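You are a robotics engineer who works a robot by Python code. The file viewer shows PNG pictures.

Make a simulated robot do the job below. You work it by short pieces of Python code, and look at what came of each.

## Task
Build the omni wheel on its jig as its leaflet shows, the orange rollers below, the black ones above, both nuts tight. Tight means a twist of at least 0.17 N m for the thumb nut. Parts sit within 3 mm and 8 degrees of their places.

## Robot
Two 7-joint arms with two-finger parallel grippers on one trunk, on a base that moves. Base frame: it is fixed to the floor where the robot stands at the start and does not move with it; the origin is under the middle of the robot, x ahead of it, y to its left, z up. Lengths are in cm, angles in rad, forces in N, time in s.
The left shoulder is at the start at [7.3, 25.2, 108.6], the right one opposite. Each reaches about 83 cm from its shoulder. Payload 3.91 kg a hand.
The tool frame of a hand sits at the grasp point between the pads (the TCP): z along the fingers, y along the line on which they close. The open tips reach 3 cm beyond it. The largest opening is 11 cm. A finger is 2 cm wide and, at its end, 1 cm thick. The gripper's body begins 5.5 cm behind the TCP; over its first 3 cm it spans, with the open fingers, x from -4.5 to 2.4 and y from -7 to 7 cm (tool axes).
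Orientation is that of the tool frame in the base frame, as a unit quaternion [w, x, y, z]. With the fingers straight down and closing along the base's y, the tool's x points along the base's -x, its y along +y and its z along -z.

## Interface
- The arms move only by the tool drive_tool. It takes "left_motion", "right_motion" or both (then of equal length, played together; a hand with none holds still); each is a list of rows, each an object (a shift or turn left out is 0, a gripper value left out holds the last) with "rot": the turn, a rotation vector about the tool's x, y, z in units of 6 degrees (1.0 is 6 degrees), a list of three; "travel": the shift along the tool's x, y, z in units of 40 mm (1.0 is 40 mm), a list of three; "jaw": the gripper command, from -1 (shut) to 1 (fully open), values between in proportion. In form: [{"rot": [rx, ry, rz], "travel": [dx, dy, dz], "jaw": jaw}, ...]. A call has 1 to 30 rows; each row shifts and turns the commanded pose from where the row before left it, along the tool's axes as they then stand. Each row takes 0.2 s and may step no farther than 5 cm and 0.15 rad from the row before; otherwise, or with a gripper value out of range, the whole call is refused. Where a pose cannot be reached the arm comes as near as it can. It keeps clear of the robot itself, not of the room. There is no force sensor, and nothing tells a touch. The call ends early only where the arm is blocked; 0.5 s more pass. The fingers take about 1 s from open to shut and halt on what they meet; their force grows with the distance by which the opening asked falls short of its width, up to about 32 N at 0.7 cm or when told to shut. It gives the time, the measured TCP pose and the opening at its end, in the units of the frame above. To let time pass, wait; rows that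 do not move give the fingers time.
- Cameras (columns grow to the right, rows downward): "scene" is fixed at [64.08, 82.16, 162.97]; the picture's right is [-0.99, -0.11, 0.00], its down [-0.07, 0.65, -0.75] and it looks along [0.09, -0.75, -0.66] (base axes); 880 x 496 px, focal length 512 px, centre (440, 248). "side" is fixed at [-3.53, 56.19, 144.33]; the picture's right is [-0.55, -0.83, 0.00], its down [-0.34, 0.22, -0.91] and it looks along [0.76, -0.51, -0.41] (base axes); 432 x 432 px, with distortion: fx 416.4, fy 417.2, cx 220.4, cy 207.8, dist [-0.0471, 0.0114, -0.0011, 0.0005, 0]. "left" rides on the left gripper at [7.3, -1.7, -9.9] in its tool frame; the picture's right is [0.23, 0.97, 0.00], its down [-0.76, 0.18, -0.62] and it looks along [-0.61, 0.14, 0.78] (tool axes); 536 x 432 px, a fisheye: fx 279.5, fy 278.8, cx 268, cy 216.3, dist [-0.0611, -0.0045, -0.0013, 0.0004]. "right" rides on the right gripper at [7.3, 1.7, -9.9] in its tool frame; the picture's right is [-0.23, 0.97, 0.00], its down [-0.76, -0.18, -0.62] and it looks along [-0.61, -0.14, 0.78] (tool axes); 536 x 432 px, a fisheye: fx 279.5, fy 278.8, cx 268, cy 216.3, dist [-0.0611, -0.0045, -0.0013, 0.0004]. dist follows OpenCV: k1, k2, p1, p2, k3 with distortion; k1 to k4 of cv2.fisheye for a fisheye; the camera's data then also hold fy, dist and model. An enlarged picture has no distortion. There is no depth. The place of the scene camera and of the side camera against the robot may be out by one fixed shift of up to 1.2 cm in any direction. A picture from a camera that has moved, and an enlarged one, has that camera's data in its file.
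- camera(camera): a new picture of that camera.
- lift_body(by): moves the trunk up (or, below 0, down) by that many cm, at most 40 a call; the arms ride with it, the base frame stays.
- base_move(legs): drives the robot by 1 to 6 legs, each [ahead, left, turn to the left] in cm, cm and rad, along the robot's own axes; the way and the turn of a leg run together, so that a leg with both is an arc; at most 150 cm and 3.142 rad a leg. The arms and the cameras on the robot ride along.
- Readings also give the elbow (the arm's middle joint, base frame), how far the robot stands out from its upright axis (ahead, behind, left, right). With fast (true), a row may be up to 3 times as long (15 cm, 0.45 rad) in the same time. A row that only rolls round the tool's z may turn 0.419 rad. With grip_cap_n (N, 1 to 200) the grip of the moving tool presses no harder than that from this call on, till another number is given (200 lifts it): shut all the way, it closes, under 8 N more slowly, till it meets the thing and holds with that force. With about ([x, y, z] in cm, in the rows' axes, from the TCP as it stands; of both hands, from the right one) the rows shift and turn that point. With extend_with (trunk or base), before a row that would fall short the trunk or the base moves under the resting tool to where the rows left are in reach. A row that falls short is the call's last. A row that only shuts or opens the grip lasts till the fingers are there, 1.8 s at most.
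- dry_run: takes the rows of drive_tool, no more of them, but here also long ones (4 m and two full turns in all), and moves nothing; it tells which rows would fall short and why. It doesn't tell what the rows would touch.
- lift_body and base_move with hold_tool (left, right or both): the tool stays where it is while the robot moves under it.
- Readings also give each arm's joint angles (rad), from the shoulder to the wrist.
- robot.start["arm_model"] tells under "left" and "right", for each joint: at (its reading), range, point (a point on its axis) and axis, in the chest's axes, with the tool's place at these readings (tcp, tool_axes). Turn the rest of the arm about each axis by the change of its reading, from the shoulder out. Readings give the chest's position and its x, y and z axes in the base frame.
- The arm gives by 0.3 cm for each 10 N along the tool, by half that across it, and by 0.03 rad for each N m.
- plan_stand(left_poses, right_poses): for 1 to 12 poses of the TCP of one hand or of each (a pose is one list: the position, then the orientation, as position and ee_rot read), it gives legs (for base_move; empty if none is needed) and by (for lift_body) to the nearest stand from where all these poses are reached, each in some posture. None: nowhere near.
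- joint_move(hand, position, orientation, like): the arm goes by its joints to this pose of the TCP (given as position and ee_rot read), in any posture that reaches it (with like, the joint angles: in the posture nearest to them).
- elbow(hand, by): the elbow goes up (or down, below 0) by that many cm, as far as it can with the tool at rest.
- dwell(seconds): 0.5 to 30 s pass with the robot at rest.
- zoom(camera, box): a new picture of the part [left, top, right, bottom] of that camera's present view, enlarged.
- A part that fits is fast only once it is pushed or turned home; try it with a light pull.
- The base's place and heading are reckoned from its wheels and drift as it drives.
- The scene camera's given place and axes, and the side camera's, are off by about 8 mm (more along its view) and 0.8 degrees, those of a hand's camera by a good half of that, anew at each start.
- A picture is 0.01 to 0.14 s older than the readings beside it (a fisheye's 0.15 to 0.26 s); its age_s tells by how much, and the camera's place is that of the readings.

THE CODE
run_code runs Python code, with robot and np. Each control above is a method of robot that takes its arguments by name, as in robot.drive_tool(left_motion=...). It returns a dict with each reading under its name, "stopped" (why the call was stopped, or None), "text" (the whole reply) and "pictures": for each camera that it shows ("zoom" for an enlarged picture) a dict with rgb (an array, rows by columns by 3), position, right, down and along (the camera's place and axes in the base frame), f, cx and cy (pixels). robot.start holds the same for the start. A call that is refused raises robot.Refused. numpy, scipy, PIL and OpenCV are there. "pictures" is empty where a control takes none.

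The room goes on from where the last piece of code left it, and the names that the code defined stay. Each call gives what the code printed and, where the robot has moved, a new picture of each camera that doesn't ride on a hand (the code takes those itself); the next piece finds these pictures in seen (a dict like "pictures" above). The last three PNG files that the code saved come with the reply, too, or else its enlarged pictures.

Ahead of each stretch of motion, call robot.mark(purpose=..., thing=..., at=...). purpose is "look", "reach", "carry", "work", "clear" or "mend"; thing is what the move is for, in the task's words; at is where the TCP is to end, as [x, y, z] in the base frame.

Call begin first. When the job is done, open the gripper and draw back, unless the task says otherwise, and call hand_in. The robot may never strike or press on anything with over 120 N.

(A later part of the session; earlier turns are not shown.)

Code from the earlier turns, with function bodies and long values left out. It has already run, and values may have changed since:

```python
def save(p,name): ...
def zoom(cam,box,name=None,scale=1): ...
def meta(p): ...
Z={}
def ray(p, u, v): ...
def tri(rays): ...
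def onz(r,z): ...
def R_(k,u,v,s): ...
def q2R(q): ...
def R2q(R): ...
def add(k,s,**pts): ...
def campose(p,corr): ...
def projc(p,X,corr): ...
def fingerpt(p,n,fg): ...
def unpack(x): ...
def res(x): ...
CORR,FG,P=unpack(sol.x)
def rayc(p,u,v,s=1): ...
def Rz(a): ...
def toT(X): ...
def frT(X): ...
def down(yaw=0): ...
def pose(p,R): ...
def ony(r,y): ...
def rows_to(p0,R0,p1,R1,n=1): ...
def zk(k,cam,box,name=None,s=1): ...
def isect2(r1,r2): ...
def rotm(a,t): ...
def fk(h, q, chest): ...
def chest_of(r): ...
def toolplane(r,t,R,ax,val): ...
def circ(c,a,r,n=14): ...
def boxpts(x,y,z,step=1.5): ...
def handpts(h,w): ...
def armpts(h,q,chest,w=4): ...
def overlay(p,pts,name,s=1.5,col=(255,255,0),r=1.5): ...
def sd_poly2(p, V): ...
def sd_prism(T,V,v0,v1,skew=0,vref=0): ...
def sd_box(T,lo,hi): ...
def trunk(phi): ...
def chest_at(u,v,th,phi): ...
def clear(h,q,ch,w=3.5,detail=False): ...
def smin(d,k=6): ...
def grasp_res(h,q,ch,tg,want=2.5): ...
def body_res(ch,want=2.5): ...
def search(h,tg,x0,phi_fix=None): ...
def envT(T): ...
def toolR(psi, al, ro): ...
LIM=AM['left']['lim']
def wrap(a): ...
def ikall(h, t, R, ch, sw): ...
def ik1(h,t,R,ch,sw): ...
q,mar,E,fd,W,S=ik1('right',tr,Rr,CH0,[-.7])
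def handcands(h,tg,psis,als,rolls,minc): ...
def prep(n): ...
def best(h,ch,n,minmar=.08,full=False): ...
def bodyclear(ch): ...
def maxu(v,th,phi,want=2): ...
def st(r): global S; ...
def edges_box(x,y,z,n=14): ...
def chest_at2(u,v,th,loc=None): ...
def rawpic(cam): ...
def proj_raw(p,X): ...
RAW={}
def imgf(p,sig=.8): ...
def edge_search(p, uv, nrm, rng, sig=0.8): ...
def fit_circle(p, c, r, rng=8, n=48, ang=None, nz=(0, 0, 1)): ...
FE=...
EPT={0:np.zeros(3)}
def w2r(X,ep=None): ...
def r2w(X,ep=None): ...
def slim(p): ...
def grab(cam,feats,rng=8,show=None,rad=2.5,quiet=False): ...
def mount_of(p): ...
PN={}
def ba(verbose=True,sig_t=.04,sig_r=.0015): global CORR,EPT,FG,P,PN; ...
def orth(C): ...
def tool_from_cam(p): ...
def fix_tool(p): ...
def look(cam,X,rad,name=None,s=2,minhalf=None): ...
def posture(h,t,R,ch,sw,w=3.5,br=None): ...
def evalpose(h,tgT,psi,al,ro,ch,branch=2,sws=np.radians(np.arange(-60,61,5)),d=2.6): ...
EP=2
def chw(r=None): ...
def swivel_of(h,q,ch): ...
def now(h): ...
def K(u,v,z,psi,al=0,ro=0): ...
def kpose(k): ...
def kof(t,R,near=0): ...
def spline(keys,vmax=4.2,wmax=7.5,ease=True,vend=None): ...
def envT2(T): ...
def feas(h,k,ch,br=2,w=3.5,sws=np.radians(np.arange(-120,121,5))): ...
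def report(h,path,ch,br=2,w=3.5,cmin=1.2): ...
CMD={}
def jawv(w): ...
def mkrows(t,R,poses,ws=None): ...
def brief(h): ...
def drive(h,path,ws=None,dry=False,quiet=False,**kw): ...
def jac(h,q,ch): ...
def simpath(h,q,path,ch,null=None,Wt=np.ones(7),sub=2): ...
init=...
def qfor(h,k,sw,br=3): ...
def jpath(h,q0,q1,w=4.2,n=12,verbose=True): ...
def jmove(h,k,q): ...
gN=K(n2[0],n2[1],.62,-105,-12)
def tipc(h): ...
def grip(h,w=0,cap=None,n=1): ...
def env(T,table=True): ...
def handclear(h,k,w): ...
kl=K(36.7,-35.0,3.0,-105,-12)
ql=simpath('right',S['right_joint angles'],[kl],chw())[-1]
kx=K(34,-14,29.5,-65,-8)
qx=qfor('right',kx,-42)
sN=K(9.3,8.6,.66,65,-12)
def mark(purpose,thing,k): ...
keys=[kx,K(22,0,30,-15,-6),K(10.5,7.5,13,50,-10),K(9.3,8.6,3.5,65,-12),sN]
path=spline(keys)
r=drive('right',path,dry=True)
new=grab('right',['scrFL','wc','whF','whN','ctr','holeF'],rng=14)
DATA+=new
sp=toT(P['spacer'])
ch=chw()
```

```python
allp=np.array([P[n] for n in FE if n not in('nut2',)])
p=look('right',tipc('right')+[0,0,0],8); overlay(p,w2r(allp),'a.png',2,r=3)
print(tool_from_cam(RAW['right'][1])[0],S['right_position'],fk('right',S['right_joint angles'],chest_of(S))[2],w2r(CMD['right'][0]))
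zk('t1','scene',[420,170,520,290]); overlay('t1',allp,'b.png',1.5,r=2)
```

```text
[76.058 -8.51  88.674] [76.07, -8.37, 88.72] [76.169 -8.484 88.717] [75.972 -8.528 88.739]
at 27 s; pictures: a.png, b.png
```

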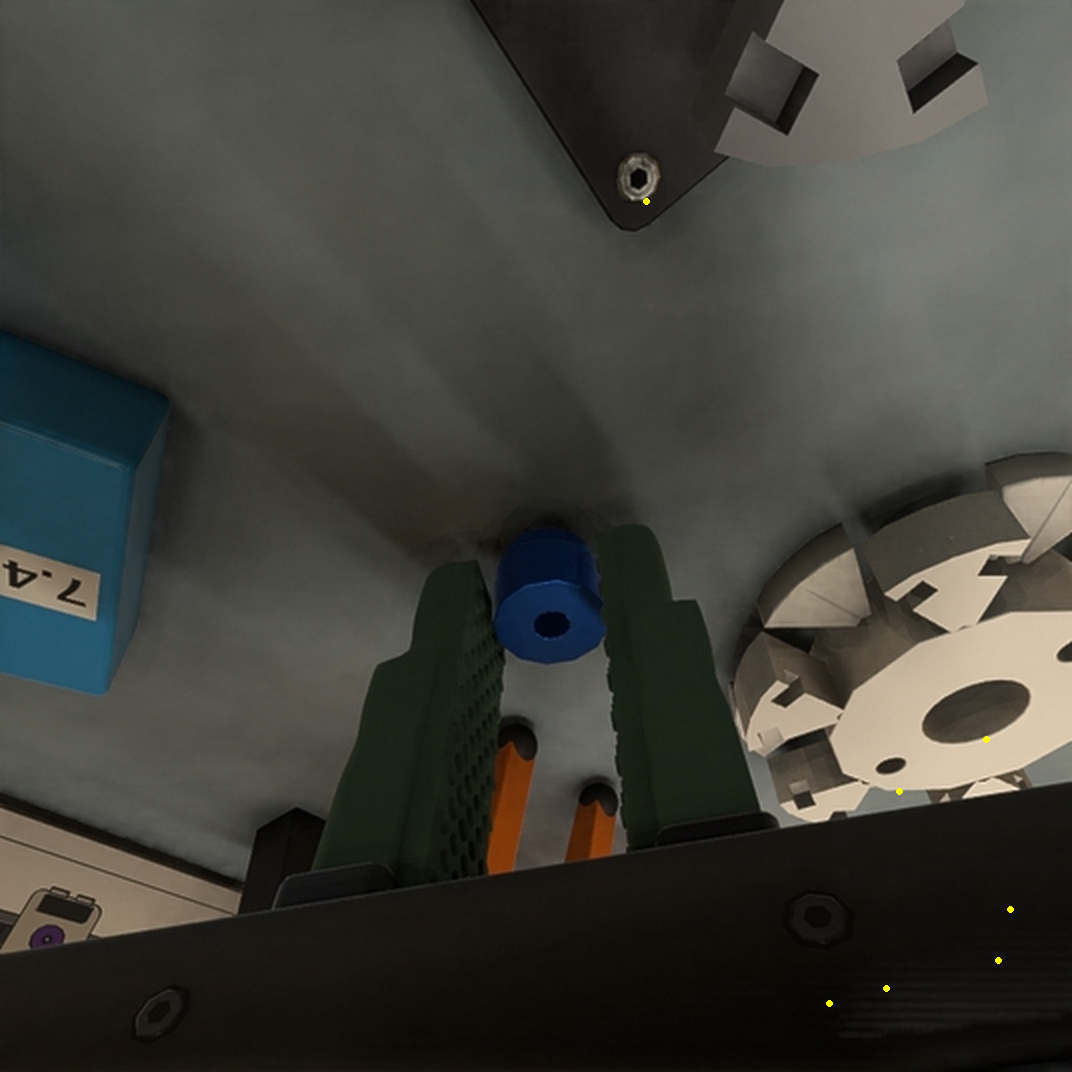

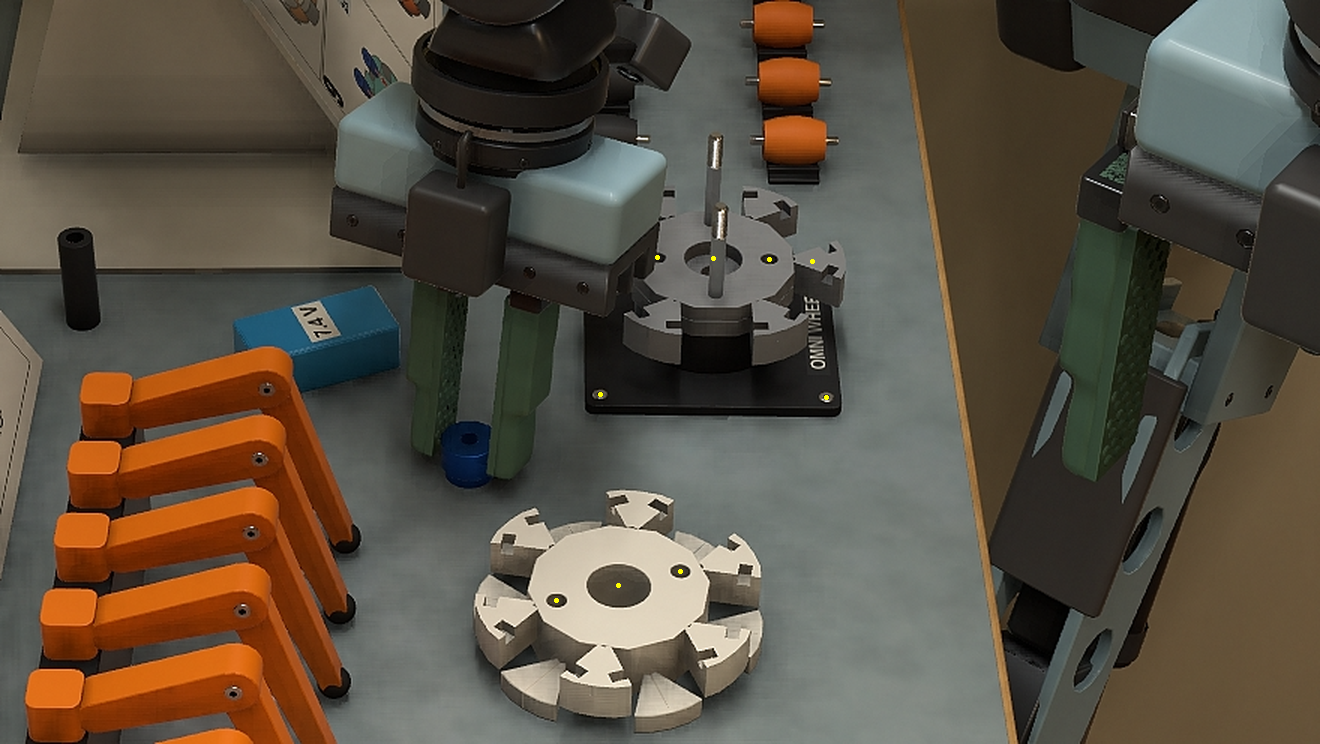

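```python
def fingerwire(t,R,w,n=12):
    L=[]
    for sg in(1,-1):
        y=sg*(w/2+FG[1])
        for a,b in(((FG[0],y,FG[2]),(-FG[0],y,FG[2])),((FG[0],y,FG[2]),(FG[0],y,-3)),((-FG[0],y,FG[2]),(-FG[0],y,-3))): L.append(np.linspace(a,b,n))
    return np.vstack(L)@R.T+t
t,R=now('right')
p=look('scene',t+R[:,2]*0,6); overlay(p,fingerwire(t,R,S['right_width']),'a.png',1.5,r=1.5); Z['fs']=p
p=look('side',t+R[:,2]*0,6); overlay(p,fingerwire(t,R,S['right_width']),'b.png',2.4,r=1.5); Z['fd']=p
p=look('right',tipc('right'),3.5); overlay(p,fingerwire(*tool_from_cam(RAW['right'][1]),S['right_width']),'c.png',2,r=1.5); Z['fr']=p
new=grab('right',['scrFL','wc','whF','whN'],rng=45)
```

```text
right scrFL [-26.4 -15. ] 0.31 0.68 0.4 False 718
right wc [-20.2 -46.3] 1.127 1.2 2.2 False 1268
right whF [-17.1 -48.9] 0.349 0.23 2.7 True 1396
right whN [-23.5 -42.1] 0.351 0.32 2.5 False 1083
at 27 s; pictures: a.png, b.png, c.png
```

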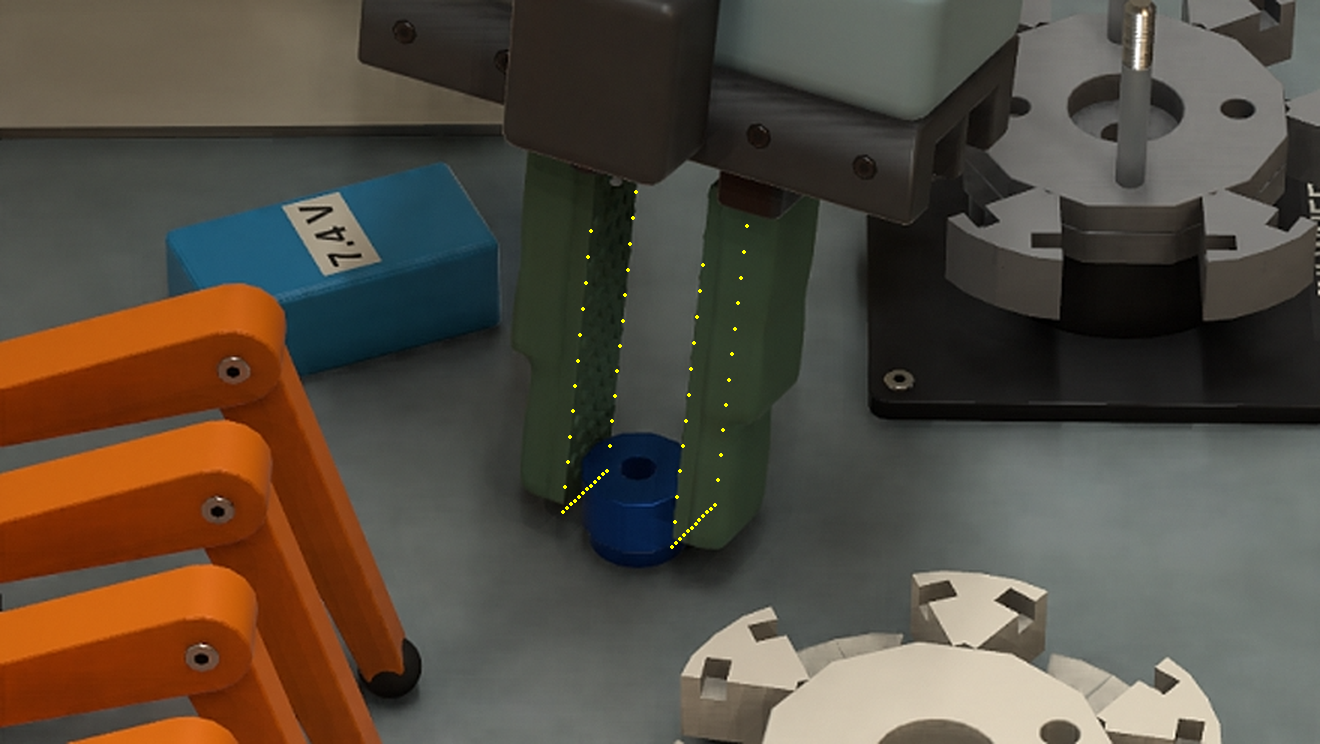

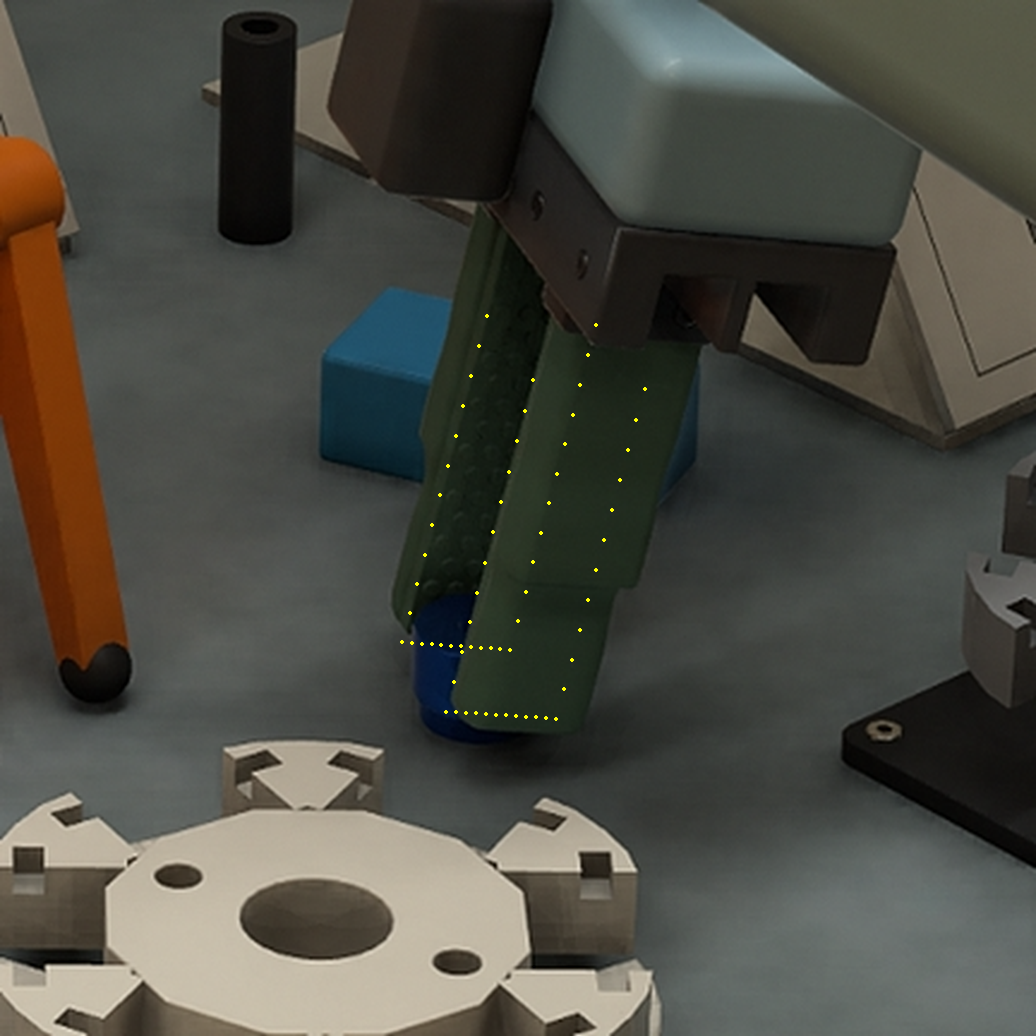

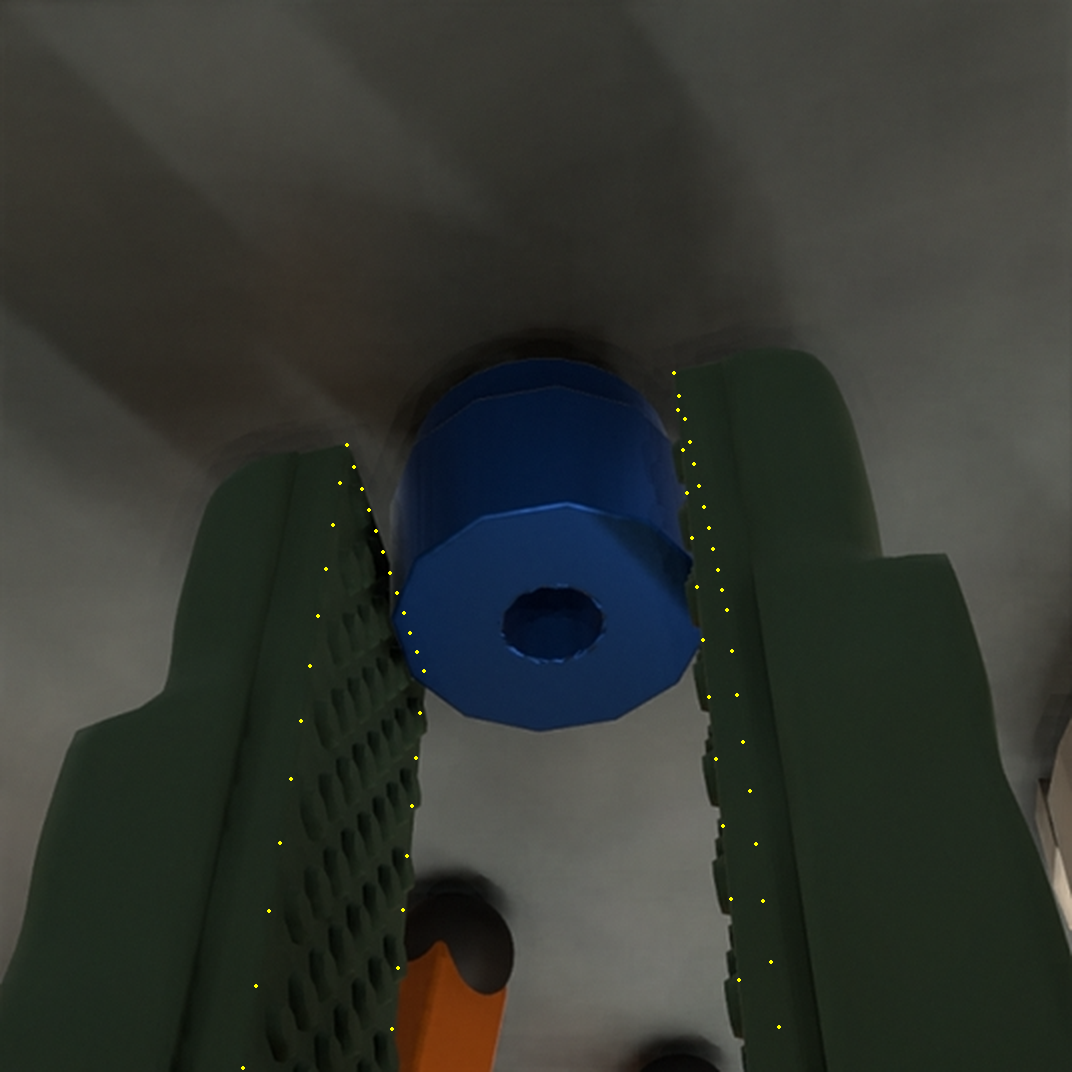

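```python
def addpt(p,n,u,v,s,sig): 
    p['ep']=EP; DATA.append((slim(p),n,(u+.5)/s,(v+.5)/s,sig))
addpt(Z['fs'],'F_right_m_m',563,504,1.5,1.2); addpt(Z['fs'],'F_right_m_p',671,541,1.5,1.5); addpt(Z['fd'],'F_right_m_m',410,633,2.4,1.2)
addpt(Z['fr'],'F_right_p_m',347,445,2,2); addpt(Z['fr'],'F_right_p_p',673,371,2,2)
p=look('right',tipc('right'),8); 
for n,(u,v) in dict(scrFL=(638,178),wc=(976,712),whF=(891,766)).items(): addpt(p,n,u,v,2,1.)
DATA+=new
ba(sig_t=.09); print({k:v.round(3).tolist() for k,v in PN.items()})
```

```text
rms 0.55 N 232
scene [-1.2006, 0.036, -0.6804, 0.0057, -0.004, -0.0002] [0.1708, 0.1238, 0.1523, 0.0007, 0.0013, 0.0011]
side [-0.3578, 0.0371, 0.3216, 0.005, -0.0068, -0.0001] [0.143, 0.1586, 0.1248, 0.0013, 0.0014, 0.0009]
left [0.0077, -0.0664, 0.2909, -0.0052, 0.0039, -0.0013] [0.0272, 0.0613, 0.087, 0.0012, 0.0013, 0.0012]
right [0.1041, -0.0202, 0.4317, -0.004, 0.0118, 0.0081] [0.0222, 0.0604, 0.0814, 0.0011, 0.0012, 0.0012]
FG [0.95  0.105 3.006] [0.013 0.016 0.09 ] EPT {0: array([0., 0., 0.]), 1: array([-0.037,  0.176,  0.006]), 2: array([0.118, 0.025, 0.006])}
ctr [ 67.722 -17.513  88.876]
pose noise rms [0.065, 0.0594, 0.167, 0.0019, 0.0008, 0.0014]
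bad [('side', 26.7, 'F_right_m_m', [-5.9, -3.7])]
{('left', 0.0): [0.035, 0.022, 0.03, 0.0, -0.001, 0.0], ('left', 2.0): [-0.105, -0.023, -0.081, 0.001, 0.001, -0.001], ('left', 6.0): [-0.024, 0.032, 0.045, -0.0, 0.0, -0.0], ('left', 8.0): [0.023, -0.017, 0.031, 0.0, -0.001, 0.001], ('right', 0.0): [0.119, -0.011, -0.044, -0.0, 0.001, -0.001], ('right', 2.0): [-0.062, 0.003, -0.005, -0.001, 0.001, 0.001], ('right', 6.0): [0.024, -0.033, -0.297, -0.0, 0.0, 0.0], ('right', 8.0): [-0.097, -0.01, -0.048, -0.001, 0.0, 0.0], ('right', 12.2): [0.083, 0.012, 0.01, -0.001, -0.001, 0.004], ('right', 13.9): [-0.044, -0.049, -0.036, 0.0, 0.0, -0.002], ('right', 16.1): [0.015, -0.061, 0.08, 0.0, 0.001, 0.001], ('right', 26.7): [0.014, 0.18, 0.473, 0.006, 0.002, -0.002]}
at 27 s; pictures: 237_zoom.png
```

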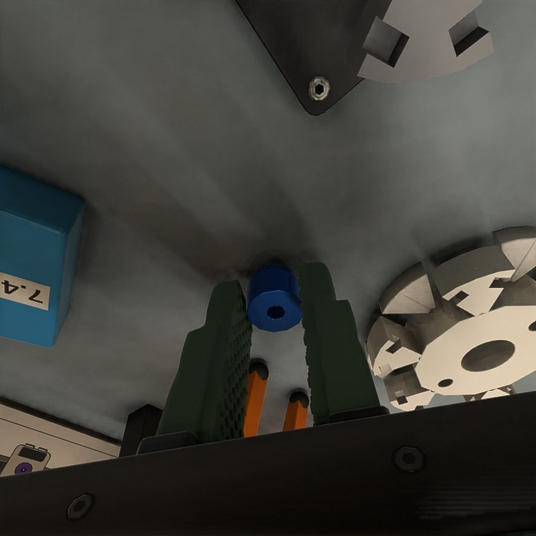

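```python
DATA=[d for d in DATA if not(d[0]['clock']==26.7 and not(d[0]['cam']=='right' and d[1].startswith('F_')))]
import inspect
mark('clear','thumb nut',K(9.3,8.6,4,65,-12))
grip('right',3.2)
ba(False,sig_t=.09)
new=grab('right',['scrFL','wc','whF','whN'],rng=24); 
t,R=now('right')
p=look('scene',t+R[:,2]*0,6); overlay(p,fingerwire(t,R,S['right_width']),'a.png',1.5,r=1.5); Z['fs']=p
p=look('side',t+R[:,2]*0,6); overlay(p,fingerwire(t,R,S['right_width']),'b.png',2.4,r=1.5); Z['fd']=p
p=look('right',tipc('right'),8); overlay(p,w2r(allp),'c.png',2,r=2)
```

```text
t=27.3 stopped=None k=[  9.41   8.7    0.6   65.02 -12.02   0.17] w=3.21 sw=-57 q=[-0.99  2.5   0.71  2.26 -2.13  0.89 -1.57] chest=[ 41.8 -28.5 122.1] err=[ 0.1   0.1  -0.06] [-0.05 -0.16 -0.02]
right scrFL [ 0.3 -1.9] 0.276 0.55 2.3 False 716
right wc [ 3.8 -2.3] 1.14 0.28 2.2 True 1268
right whF [ 3.6 -2.6] 0.35 0.26 2.5 True 1396
right whN [ 2.7 -3.3] 0.353 0.23 2.4 True 1084
at 27 s; pictures: scene, side, a.png, b.png, c.png
```

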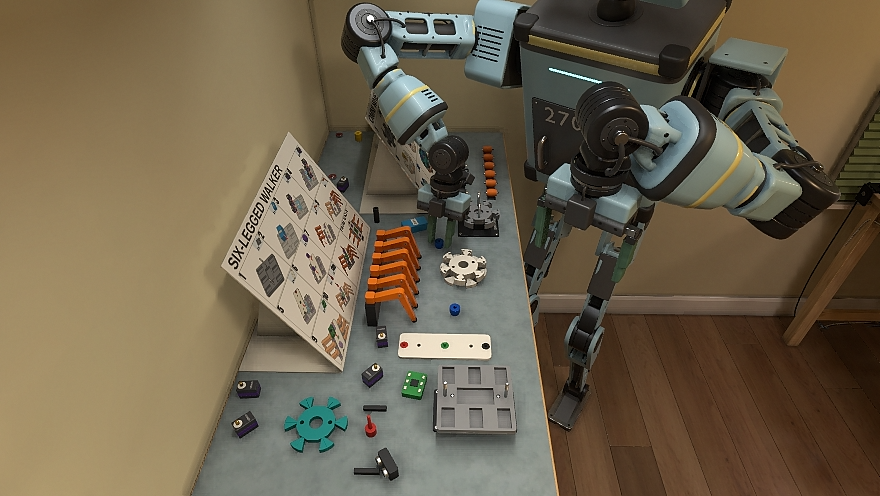

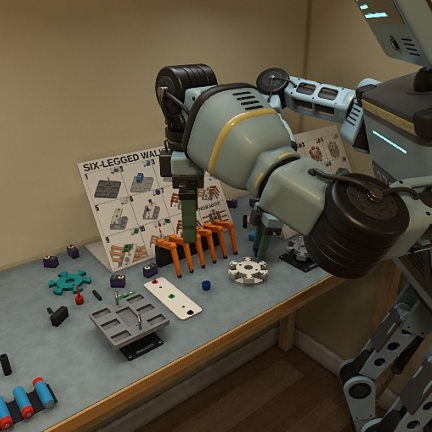

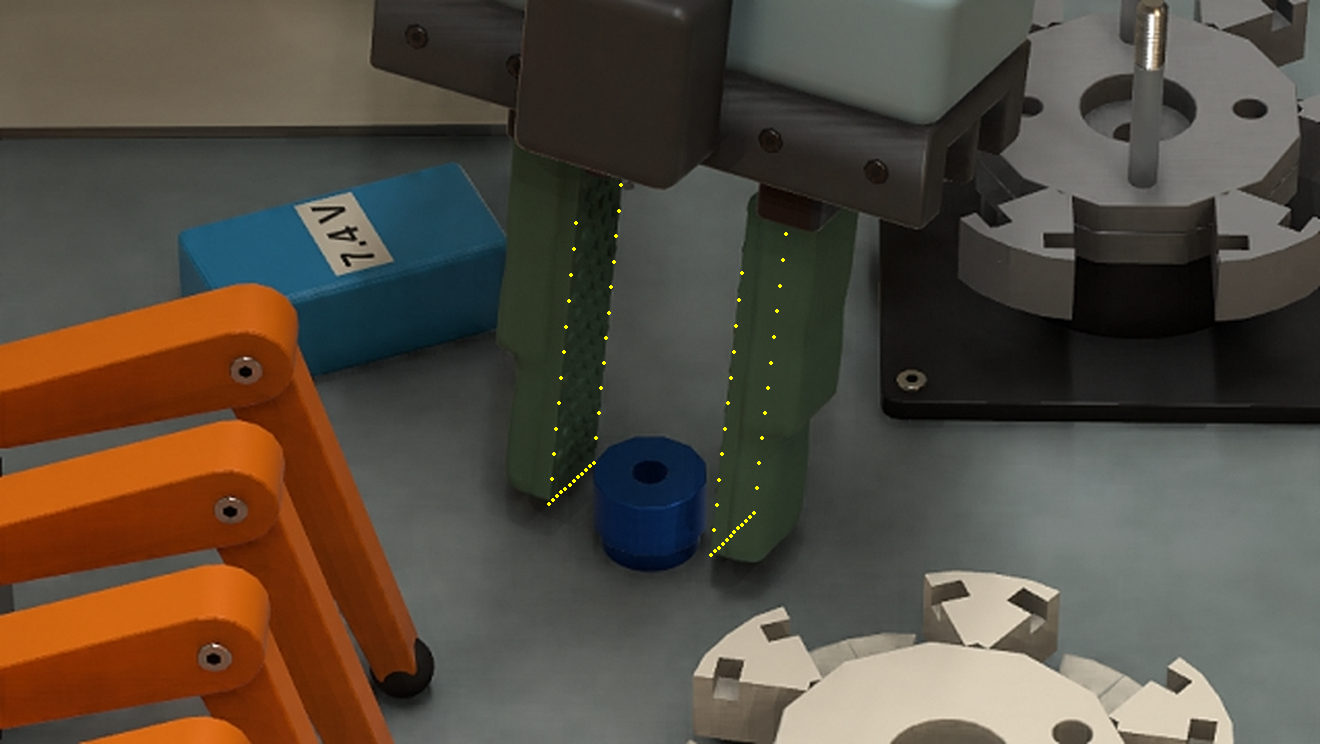

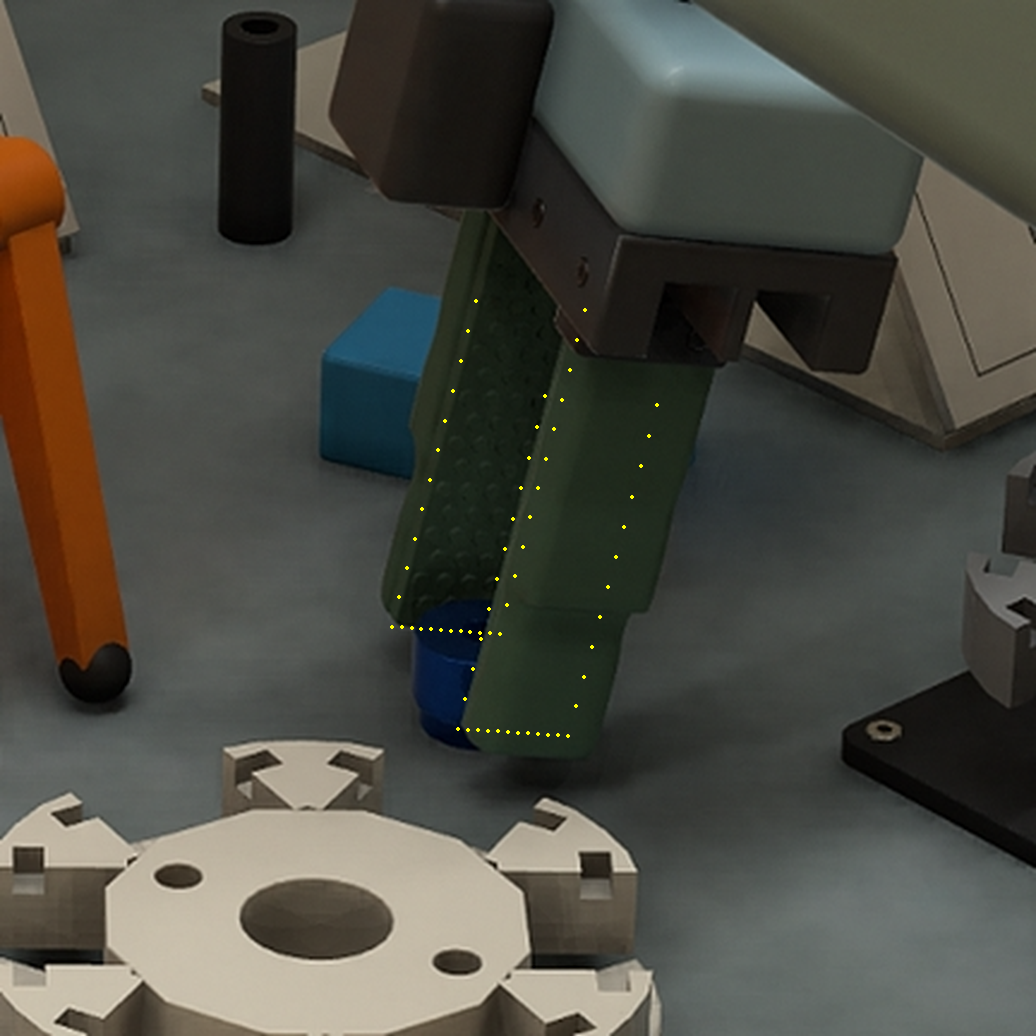

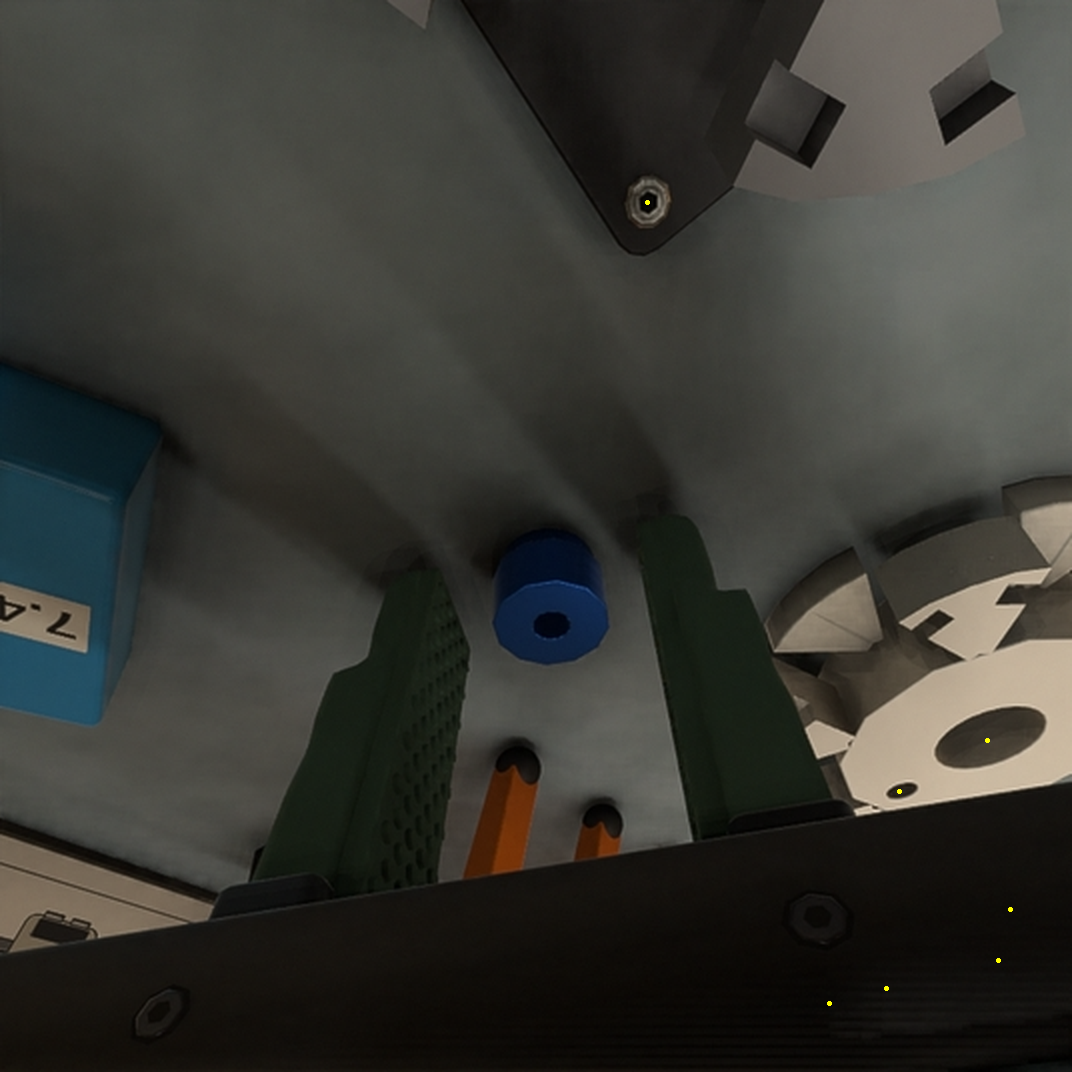

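```python
DATA+=new; addpt(Z['fs'],'F_right_m_m',549,499,1.5,1.2); addpt(Z['fd'],'F_right_m_m',398,625,2.4,1.2)
DATA=[d for d in DATA if d[0]['clock']!=12.2]
ba(sig_t=.09); print([(n,toT(P[n])) for n in init])
sp=toT(P['spacer'])
gS=K(sp[0],sp[1],.85,-110,-16)
kx=K(34,-14,29.5,-68,-8)
keys=[sN,K(9.3,8.6,4,65,-12),K(10.5,7.5,13,50,-10),K(22,0,29.5,-15,-6),kx]
path=spline(keys,ease='out'); path=np.vstack([K(9.3,8.6,1.8,65,-12),path])
r=drive('right',path,dry=True); assert 'every row' in r['text']
mark('clear','thumb nut',path[2]); 
mark('reach','spacer',gS)
drive('right',path,[None]*4+[3.8]*(len(path)-4))
kp=K(sp[0]-.2,sp[1]+1.0,4.4,-110,-16)
for sw in(10,16,22):
    qp=qfor('right',kp,sw); print(sw,qp,jpath('right',np.array(S['right_joint angles']),qp,3.8,n=20,verbose=False))
jpath('right',np.array(S['right_joint angles']),qfor('right',kp,16),3.8,n=10)
```

```text
rms 0.35 N 226
scene [-1.2578, 0.0536, -0.6492, 0.0058, -0.0037, -0.0005] [0.1619, 0.1236, 0.1494, 0.0008, 0.0013, 0.0011]
side [-0.4234, -0.0406, 0.3744, 0.0042, -0.0064, -0.0004] [0.1395, 0.1589, 0.1215, 0.0012, 0.0014, 0.0009]
left [0.0056, -0.0406, 0.3167, -0.005, 0.0039, -0.0013] [0.027, 0.0626, 0.0864, 0.0012, 0.0013, 0.0012]
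right [0.1292, -0.0058, 0.5127, -0.0027, 0.0109, 0.0076] [0.0215, 0.0615, 0.0789, 0.0011, 0.0012, 0.0011]
FG [0.952 0.082 2.95 ] [0.012 0.014 0.093] EPT {0: array([0., 0., 0.]), 1: array([-0.054,  0.193,  0.006]), 2: array([0.105, 0.088, 0.006])}
ctr [ 67.749 -17.513  88.864]
pose noise rms [0.0597, 0.0204, 0.0783, 0.0003, 0.0005, 0.0006]
bad []
[('nut2', array([ 36.729, -35.551,   1.528])), ('spacer', array([ 35.428, -41.771,   2.318])), ('bearA', array([ 41.793, -44.069,   0.56 ])), ('bearB', array([ 39.733, -20.143,   0.562]))]
every row is in reach
t=32.0 stopped=None k=[ 33.93 -14.18  29.31 -68.11  -7.76  -0.05] w=3.81 sw=-99 q=[ 0.04  1.68  0.64  1.88 -1.44  2.   -0.67] chest=[ 41.7 -28.4 122.2] err=[-0.07 -0.19 -0.18] [ 0.24  0.04 -0.1 ]
10 [-0.341  2.307 -0.981  1.717 -0.242  0.468 -1.262] -3.7934556788206124
16 [-0.434  2.349 -0.986  1.717 -0.014  0.458 -1.444] -5.301774707274861
22 [-0.523  2.391 -0.995  1.717  0.216  0.466 -1.628] -6.107859307669186
0.0 [ 34.  -14.1  29.4 -68.1  -7.8  -0. ] right 4.7 sw -99
0.1 [ 31.8 -12.2  24.5 -62.   -4.5   9.5] leaf 2.2 sw -88
0.2 [ 29.3 -11.6  19.9 -60.1  -0.   18. ] leaf 0.9 sw -78
0.3 [ 27.1 -11.8  15.8 -62.2   3.9  25.1] leaf -0.3 sw -68
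0.4 [ 25.4 -12.8  12.1 -67.3   6.3  30.6] leaf -2.8 sw -57
0.5 [ 24.6 -14.6   8.8 -74.4   6.4  33.6] leaf -4.6 sw -45
0.6 [ 24.9 -17.3   5.8 -82.2   4.4  33.6] leaf -5.3 sw -34
0.7 [ 26.2 -21.3   3.4 -89.8   0.6  30.2] leaf -4.8 sw -21
0.8 [ 28.5 -26.6   1.9 -97.   -4.3  23.2] leaf -3.1 sw -8
0.9 [  31.7  -33.2    2.  -103.6   -9.9   13. ] leaf -1.2 sw 4
1.0 [  35.2  -40.8    4.4 -110.   -16.    -0. ] leaf 2.6 sw 16
at 32 s; pictures: scene, side
```

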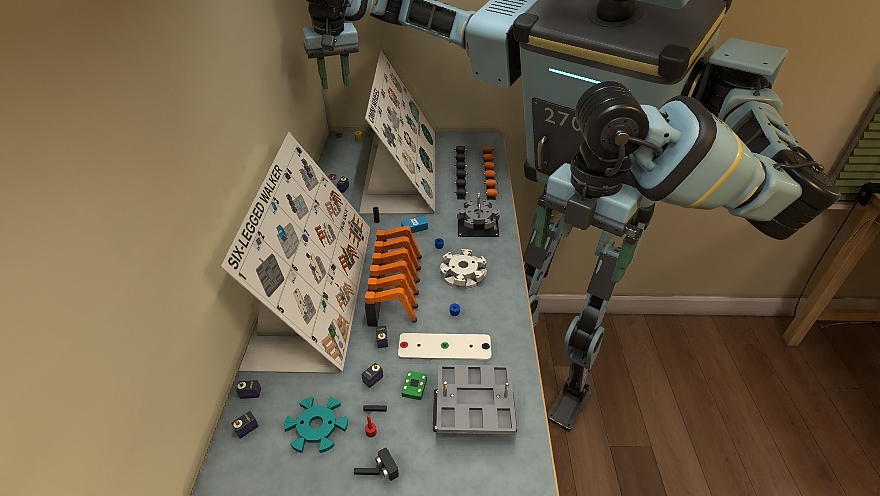

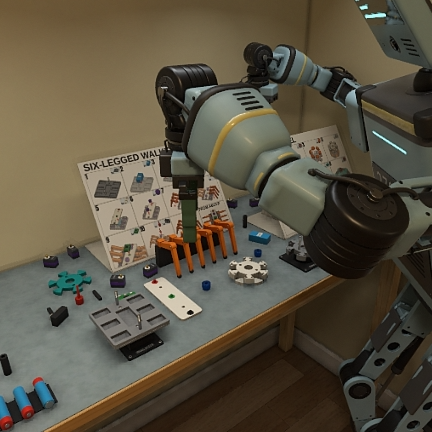

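```python
q0=np.array(S['right_joint angles'])
for k1,s1 in((K(36.6,-20,25.5,-90,-8),-33),(K(37,-23,23,-95,-10),-28),(K(37,-26,21,-95,-12),-24)):
    q1=qfor('right',k1,s1); 
    print(k1,q1,jpath('right',q0,q1,3.8,n=20,verbose=False),[round(jpath('right',qfor('right',k1,s1+d),qfor('right',kp,20+d2),3.8,n=20,verbose=False),1) for d,d2 in((0,0),(-6,0),(0,-6),(-6,-6))])
k1=K(37,-23,23,-95,-10); q1=qfor('right',k1,-28); jpath('right',q0,q1,3.8,n=6); jpath('right',q1,qfor('right',kp,20),3.8,n=6)
```

```text
[ 36.6 -20.   25.5 -90.   -8.    0. ] [ 0.27   2.463 -0.522  1.819 -0.79   1.111 -0.848] 2.722970385434373 [np.float64(2.5), np.float64(2.5), np.float64(2.2), np.float64(2.4)]
[ 37. -23.  23. -95. -10.   0.] [ 0.225  2.471 -0.616  1.822 -0.776  1.038 -0.832] 2.2399557892755384 [np.float64(2.5), np.float64(2.6), np.float64(2.2), np.float64(2.4)]
[ 37. -26.  21. -95. -12.   0.] [ 0.199  2.476 -0.702  1.837 -0.785  0.968 -0.877] 2.201732185858332 [np.float64(2.6), np.float64(2.6), np.float64(2.5), np.float64(2.6)]
0.0 [ 34.  -14.1  29.4 -68.1  -7.8  -0. ] right 4.7 sw -99
0.17 [ 33.  -12.1  27.1 -64.8  -8.4   4.2] leaf 3.5 sw -86
0.33 [ 32.3 -11.7  24.8 -64.9  -8.7   7.9] leaf 2.6 sw -74
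0.5 [ 32.3 -12.8  22.9 -68.5  -9.2  10. ] leaf 2.4 sw -61
0.67 [ 33.1 -15.1  21.8 -75.1  -9.9   9.7] leaf 3.4 sw -50
0.83 [ 34.8 -18.5  21.7 -84.1 -10.4   6.4] back 4.3 sw -38
1.0 [ 37. -23.  23. -95. -10.  -0.] back 3.1 sw -28
0.0 [ 37. -23.  23. -95. -10.  -0.] back 3.1 sw -28
0.17 [ 36.2 -23.7  18.6 -95.8  -8.1   5. ] back 2.7 sw -21
0.33 [ 35.7 -25.1  14.7 -97.9  -7.    7.8] back 2.5 sw -14
0.5 [  35.4  -27.5   11.1 -100.9   -7.1    8.5] back 2.5 sw -6
0.67 [  35.3  -30.9    8.1 -104.    -8.6    7.3] back 2.6 sw 2
0.83 [  35.3  -35.4    5.8 -107.1  -11.5    4.4] back 2.8 sw 11
1.0 [  35.2  -40.8    4.4 -110.   -16.    -0. ] leaf 2.6 sw 20
at 32 s; pictures: none, as the robot has not moved
```

```python
def safe_j(h,k,sw,w,br=3,need=1.8,lean=0):
    q=qfor(h,k,sw,br); c=jpath(h,np.array(S[h+'_joint angles']),q,w,n=24,verbose=False); print('room',round(c,1),'margin',np.minimum(q-LIM[:,0],LIM[:,1]-q).min().round(2))
    assert c>=need and np.minimum(q-LIM[:,0],LIM[:,1]-q).min()>0.02
    return jmove(h,k,q)
def settle(h): 
    st(robot.drive_tool(**{h+'_motion':[dict(travel=[0,0,0])]}))
k1=K(36.6,-20,25.5,-90,-8)
mark('reach','spacer',gS)
safe_j('right',k1,-33,3.8)
safe_j('right',kp,22,3.8)
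print(clear('right',np.array(S['right_joint angles']),chw(),3.8,True))
new=grab('right',['spacer','bearA'],rng=20)
p=look('right',w2r(P['spacer']),7); overlay(p,w2r(np.array([P[n] for n in init])),'a.png',2,r=2)
Q=simpath('right',S['right_joint angles'],[kp+(gS-kp)*s for s in(.45,.85,1)],chw()); print(Q[-1],clear('right',Q[-1],chw(),3.8,True))
```

```text
room 2.7 margin 0.1
t=34.8 stopped=None k=[ 36.71 -19.92  25.55 -89.75  -7.91  -0.  ] w=3.81 sw=-35 q=[ 0.28  2.44 -0.5   1.81 -0.82  1.13 -0.83] chest=[ 41.6 -28.4 122.2] err=[0.11 0.07 0.05] [ 0.09 -0.    0.25]
dq [ 0.009 -0.027  0.018 -0.006 -0.03   0.023  0.017]
room 2.5 margin 0.18
t=37.2 stopped=None k=[  35.33  -40.82    4.35 -110.16  -15.82   -0.1 ] w=3.81 sw=20 q=[-0.48  2.38 -1.    1.72  0.14  0.46 -1.57] chest=[ 41.6 -28.3 122. ] err=[ 0.09 -0.06 -0.05] [ 0.14 -0.15 -0.13]
dq [ 0.047 -0.012 -0.004  0.005 -0.075 -0.004  0.057]
{'back': 3.1, 'leaf': 3.0}
right spacer [15.8 -0. ] 0.449 0.24 1.0 False 1631
right bearA [14. -5.] 0.946 0.31 1.9 False 1300
[-0.572  2.293 -0.926  1.65   0.132  0.427 -1.561] {'back': 2.9, 'right': 5.3, 'leaf': 1.9, 'table': 2.9}
at 37 s; pictures: scene, side, a.png
```

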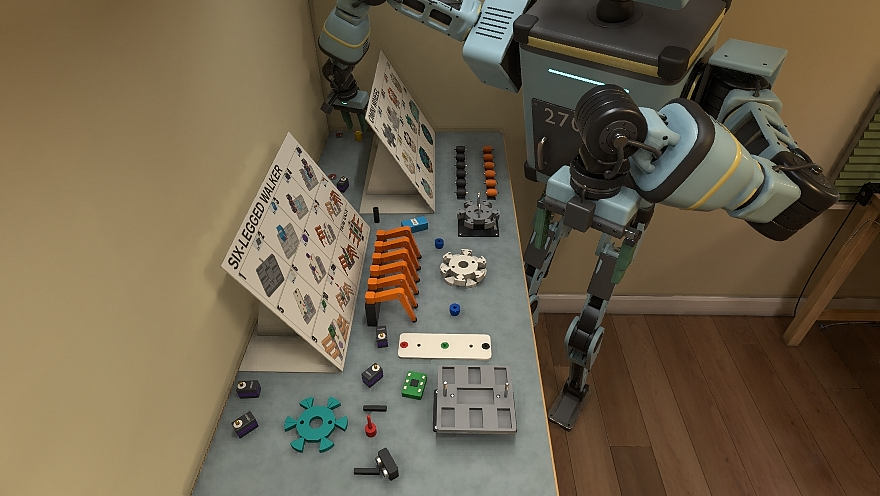

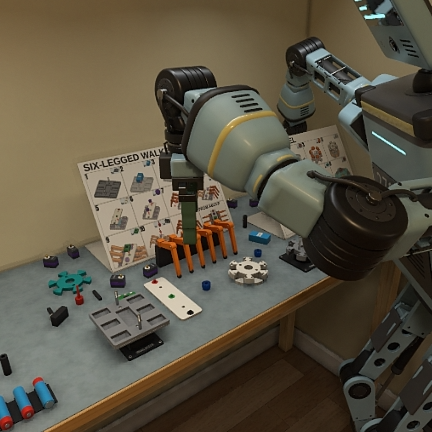

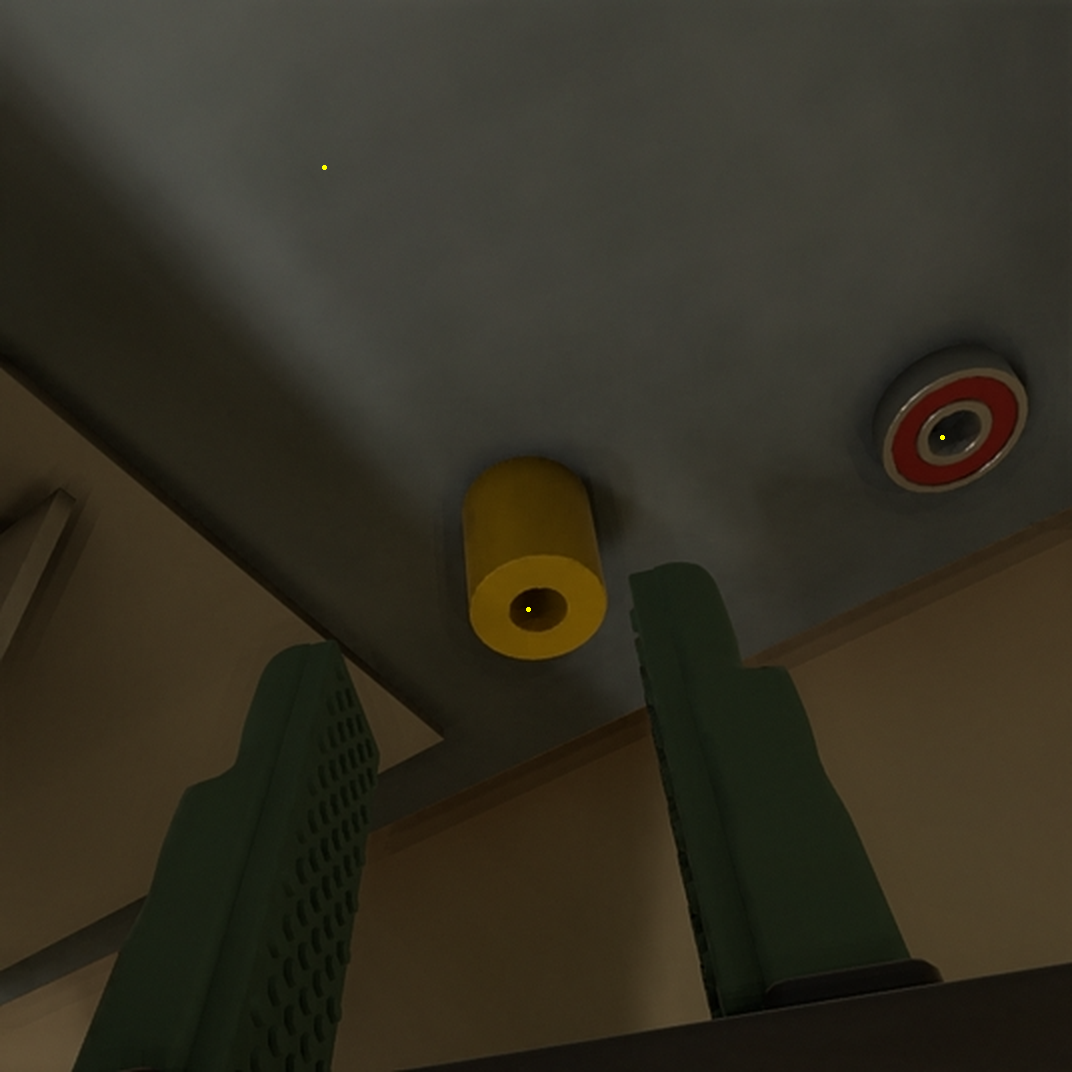

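```python
gS=K(sp[0]+.08,sp[1],.9,-110,-16)
mark('reach','spacer',gS)
drive('right',[kp+(gS-kp)*s for s in(.45,.85,1)],3.6)
grip('right',0,15); assert 1.9<S['right_width']<2.25
p=look('right',tipc('right'),9,'a.png',2); Z['far3']=p
new=grab('right',['bearA'],rng=20); DATA+=new
sS=K(4.8,8.6,.92,90,-16)
mark('carry','spacer',sS)
kl=K(sp[0]-.1,sp[1]+.8,3.6,-110,-16)
drive('right',[gS+(kl-gS)*.4,kl])
q0=np.array(S['right_joint angles'])
for kx,sw in((K(34,-14,30,-65,-8),-42),(K(35,-16,29,-70,-8),-40),(K(36,-18,28,-75,-8),-37),(K(36.6,-20,27,-85,-8),-35)):
    print(kx,jpath('right',q0,qfor('right',kx,sw),2.2,n=24,verbose=False),jpath('right',q0,qfor('right',kx,sw-6),2.2,n=24,verbose=False))
print(handclear('right',sS,3.1))
```

```text
t=38.1 stopped=None k=[  35.48  -41.72    0.88 -110.18  -15.82   -0.09] w=3.6 sw=19 q=[-0.56  2.29 -0.93  1.65  0.12  0.43 -1.55] chest=[ 41.6 -28.4 122. ] err=[-0.03  0.04 -0.02] [ 0.14 -0.14 -0.15]
t=39.5 stopped=None k=[  35.48  -41.72    0.87 -110.17  -15.81   -0.09] w=2.02 sw=19 q=[-0.56  2.29 -0.93  1.65  0.12  0.42 -1.55] chest=[ 41.6 -28.4 122. ] err=[-0.03  0.05 -0.03] [ 0.15 -0.15 -0.15]
right bearA [ 3.2 -0.9] 0.945 0.3 2.1 False 1137
t=40.3 stopped=None k=[  35.37  -41.11    3.54 -110.18  -15.82   -0.15] w=2.02 sw=19 q=[-0.49  2.35 -0.98  1.7   0.12  0.45 -1.55] chest=[ 41.5 -28.4 122.1] err=[ 0.03 -0.15 -0.06] [ 0.12 -0.2  -0.14]
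[ 34. -14.  30. -65.  -8.   0.] 2.5300602655800444 2.0656840257029763
[ 35. -16.  29. -70.  -8.   0.] 2.643485472199391 2.643485472199391
[ 36. -18.  28. -75.  -8.   0.] 2.5464113832959754 2.529946840413565
[ 36.6 -20.   27.  -85.   -8.    0. ] 2.3336180249276097 2.298432527557374
('jig', np.float64(1.4))
at 40 s; pictures: scene, side, a.png
```

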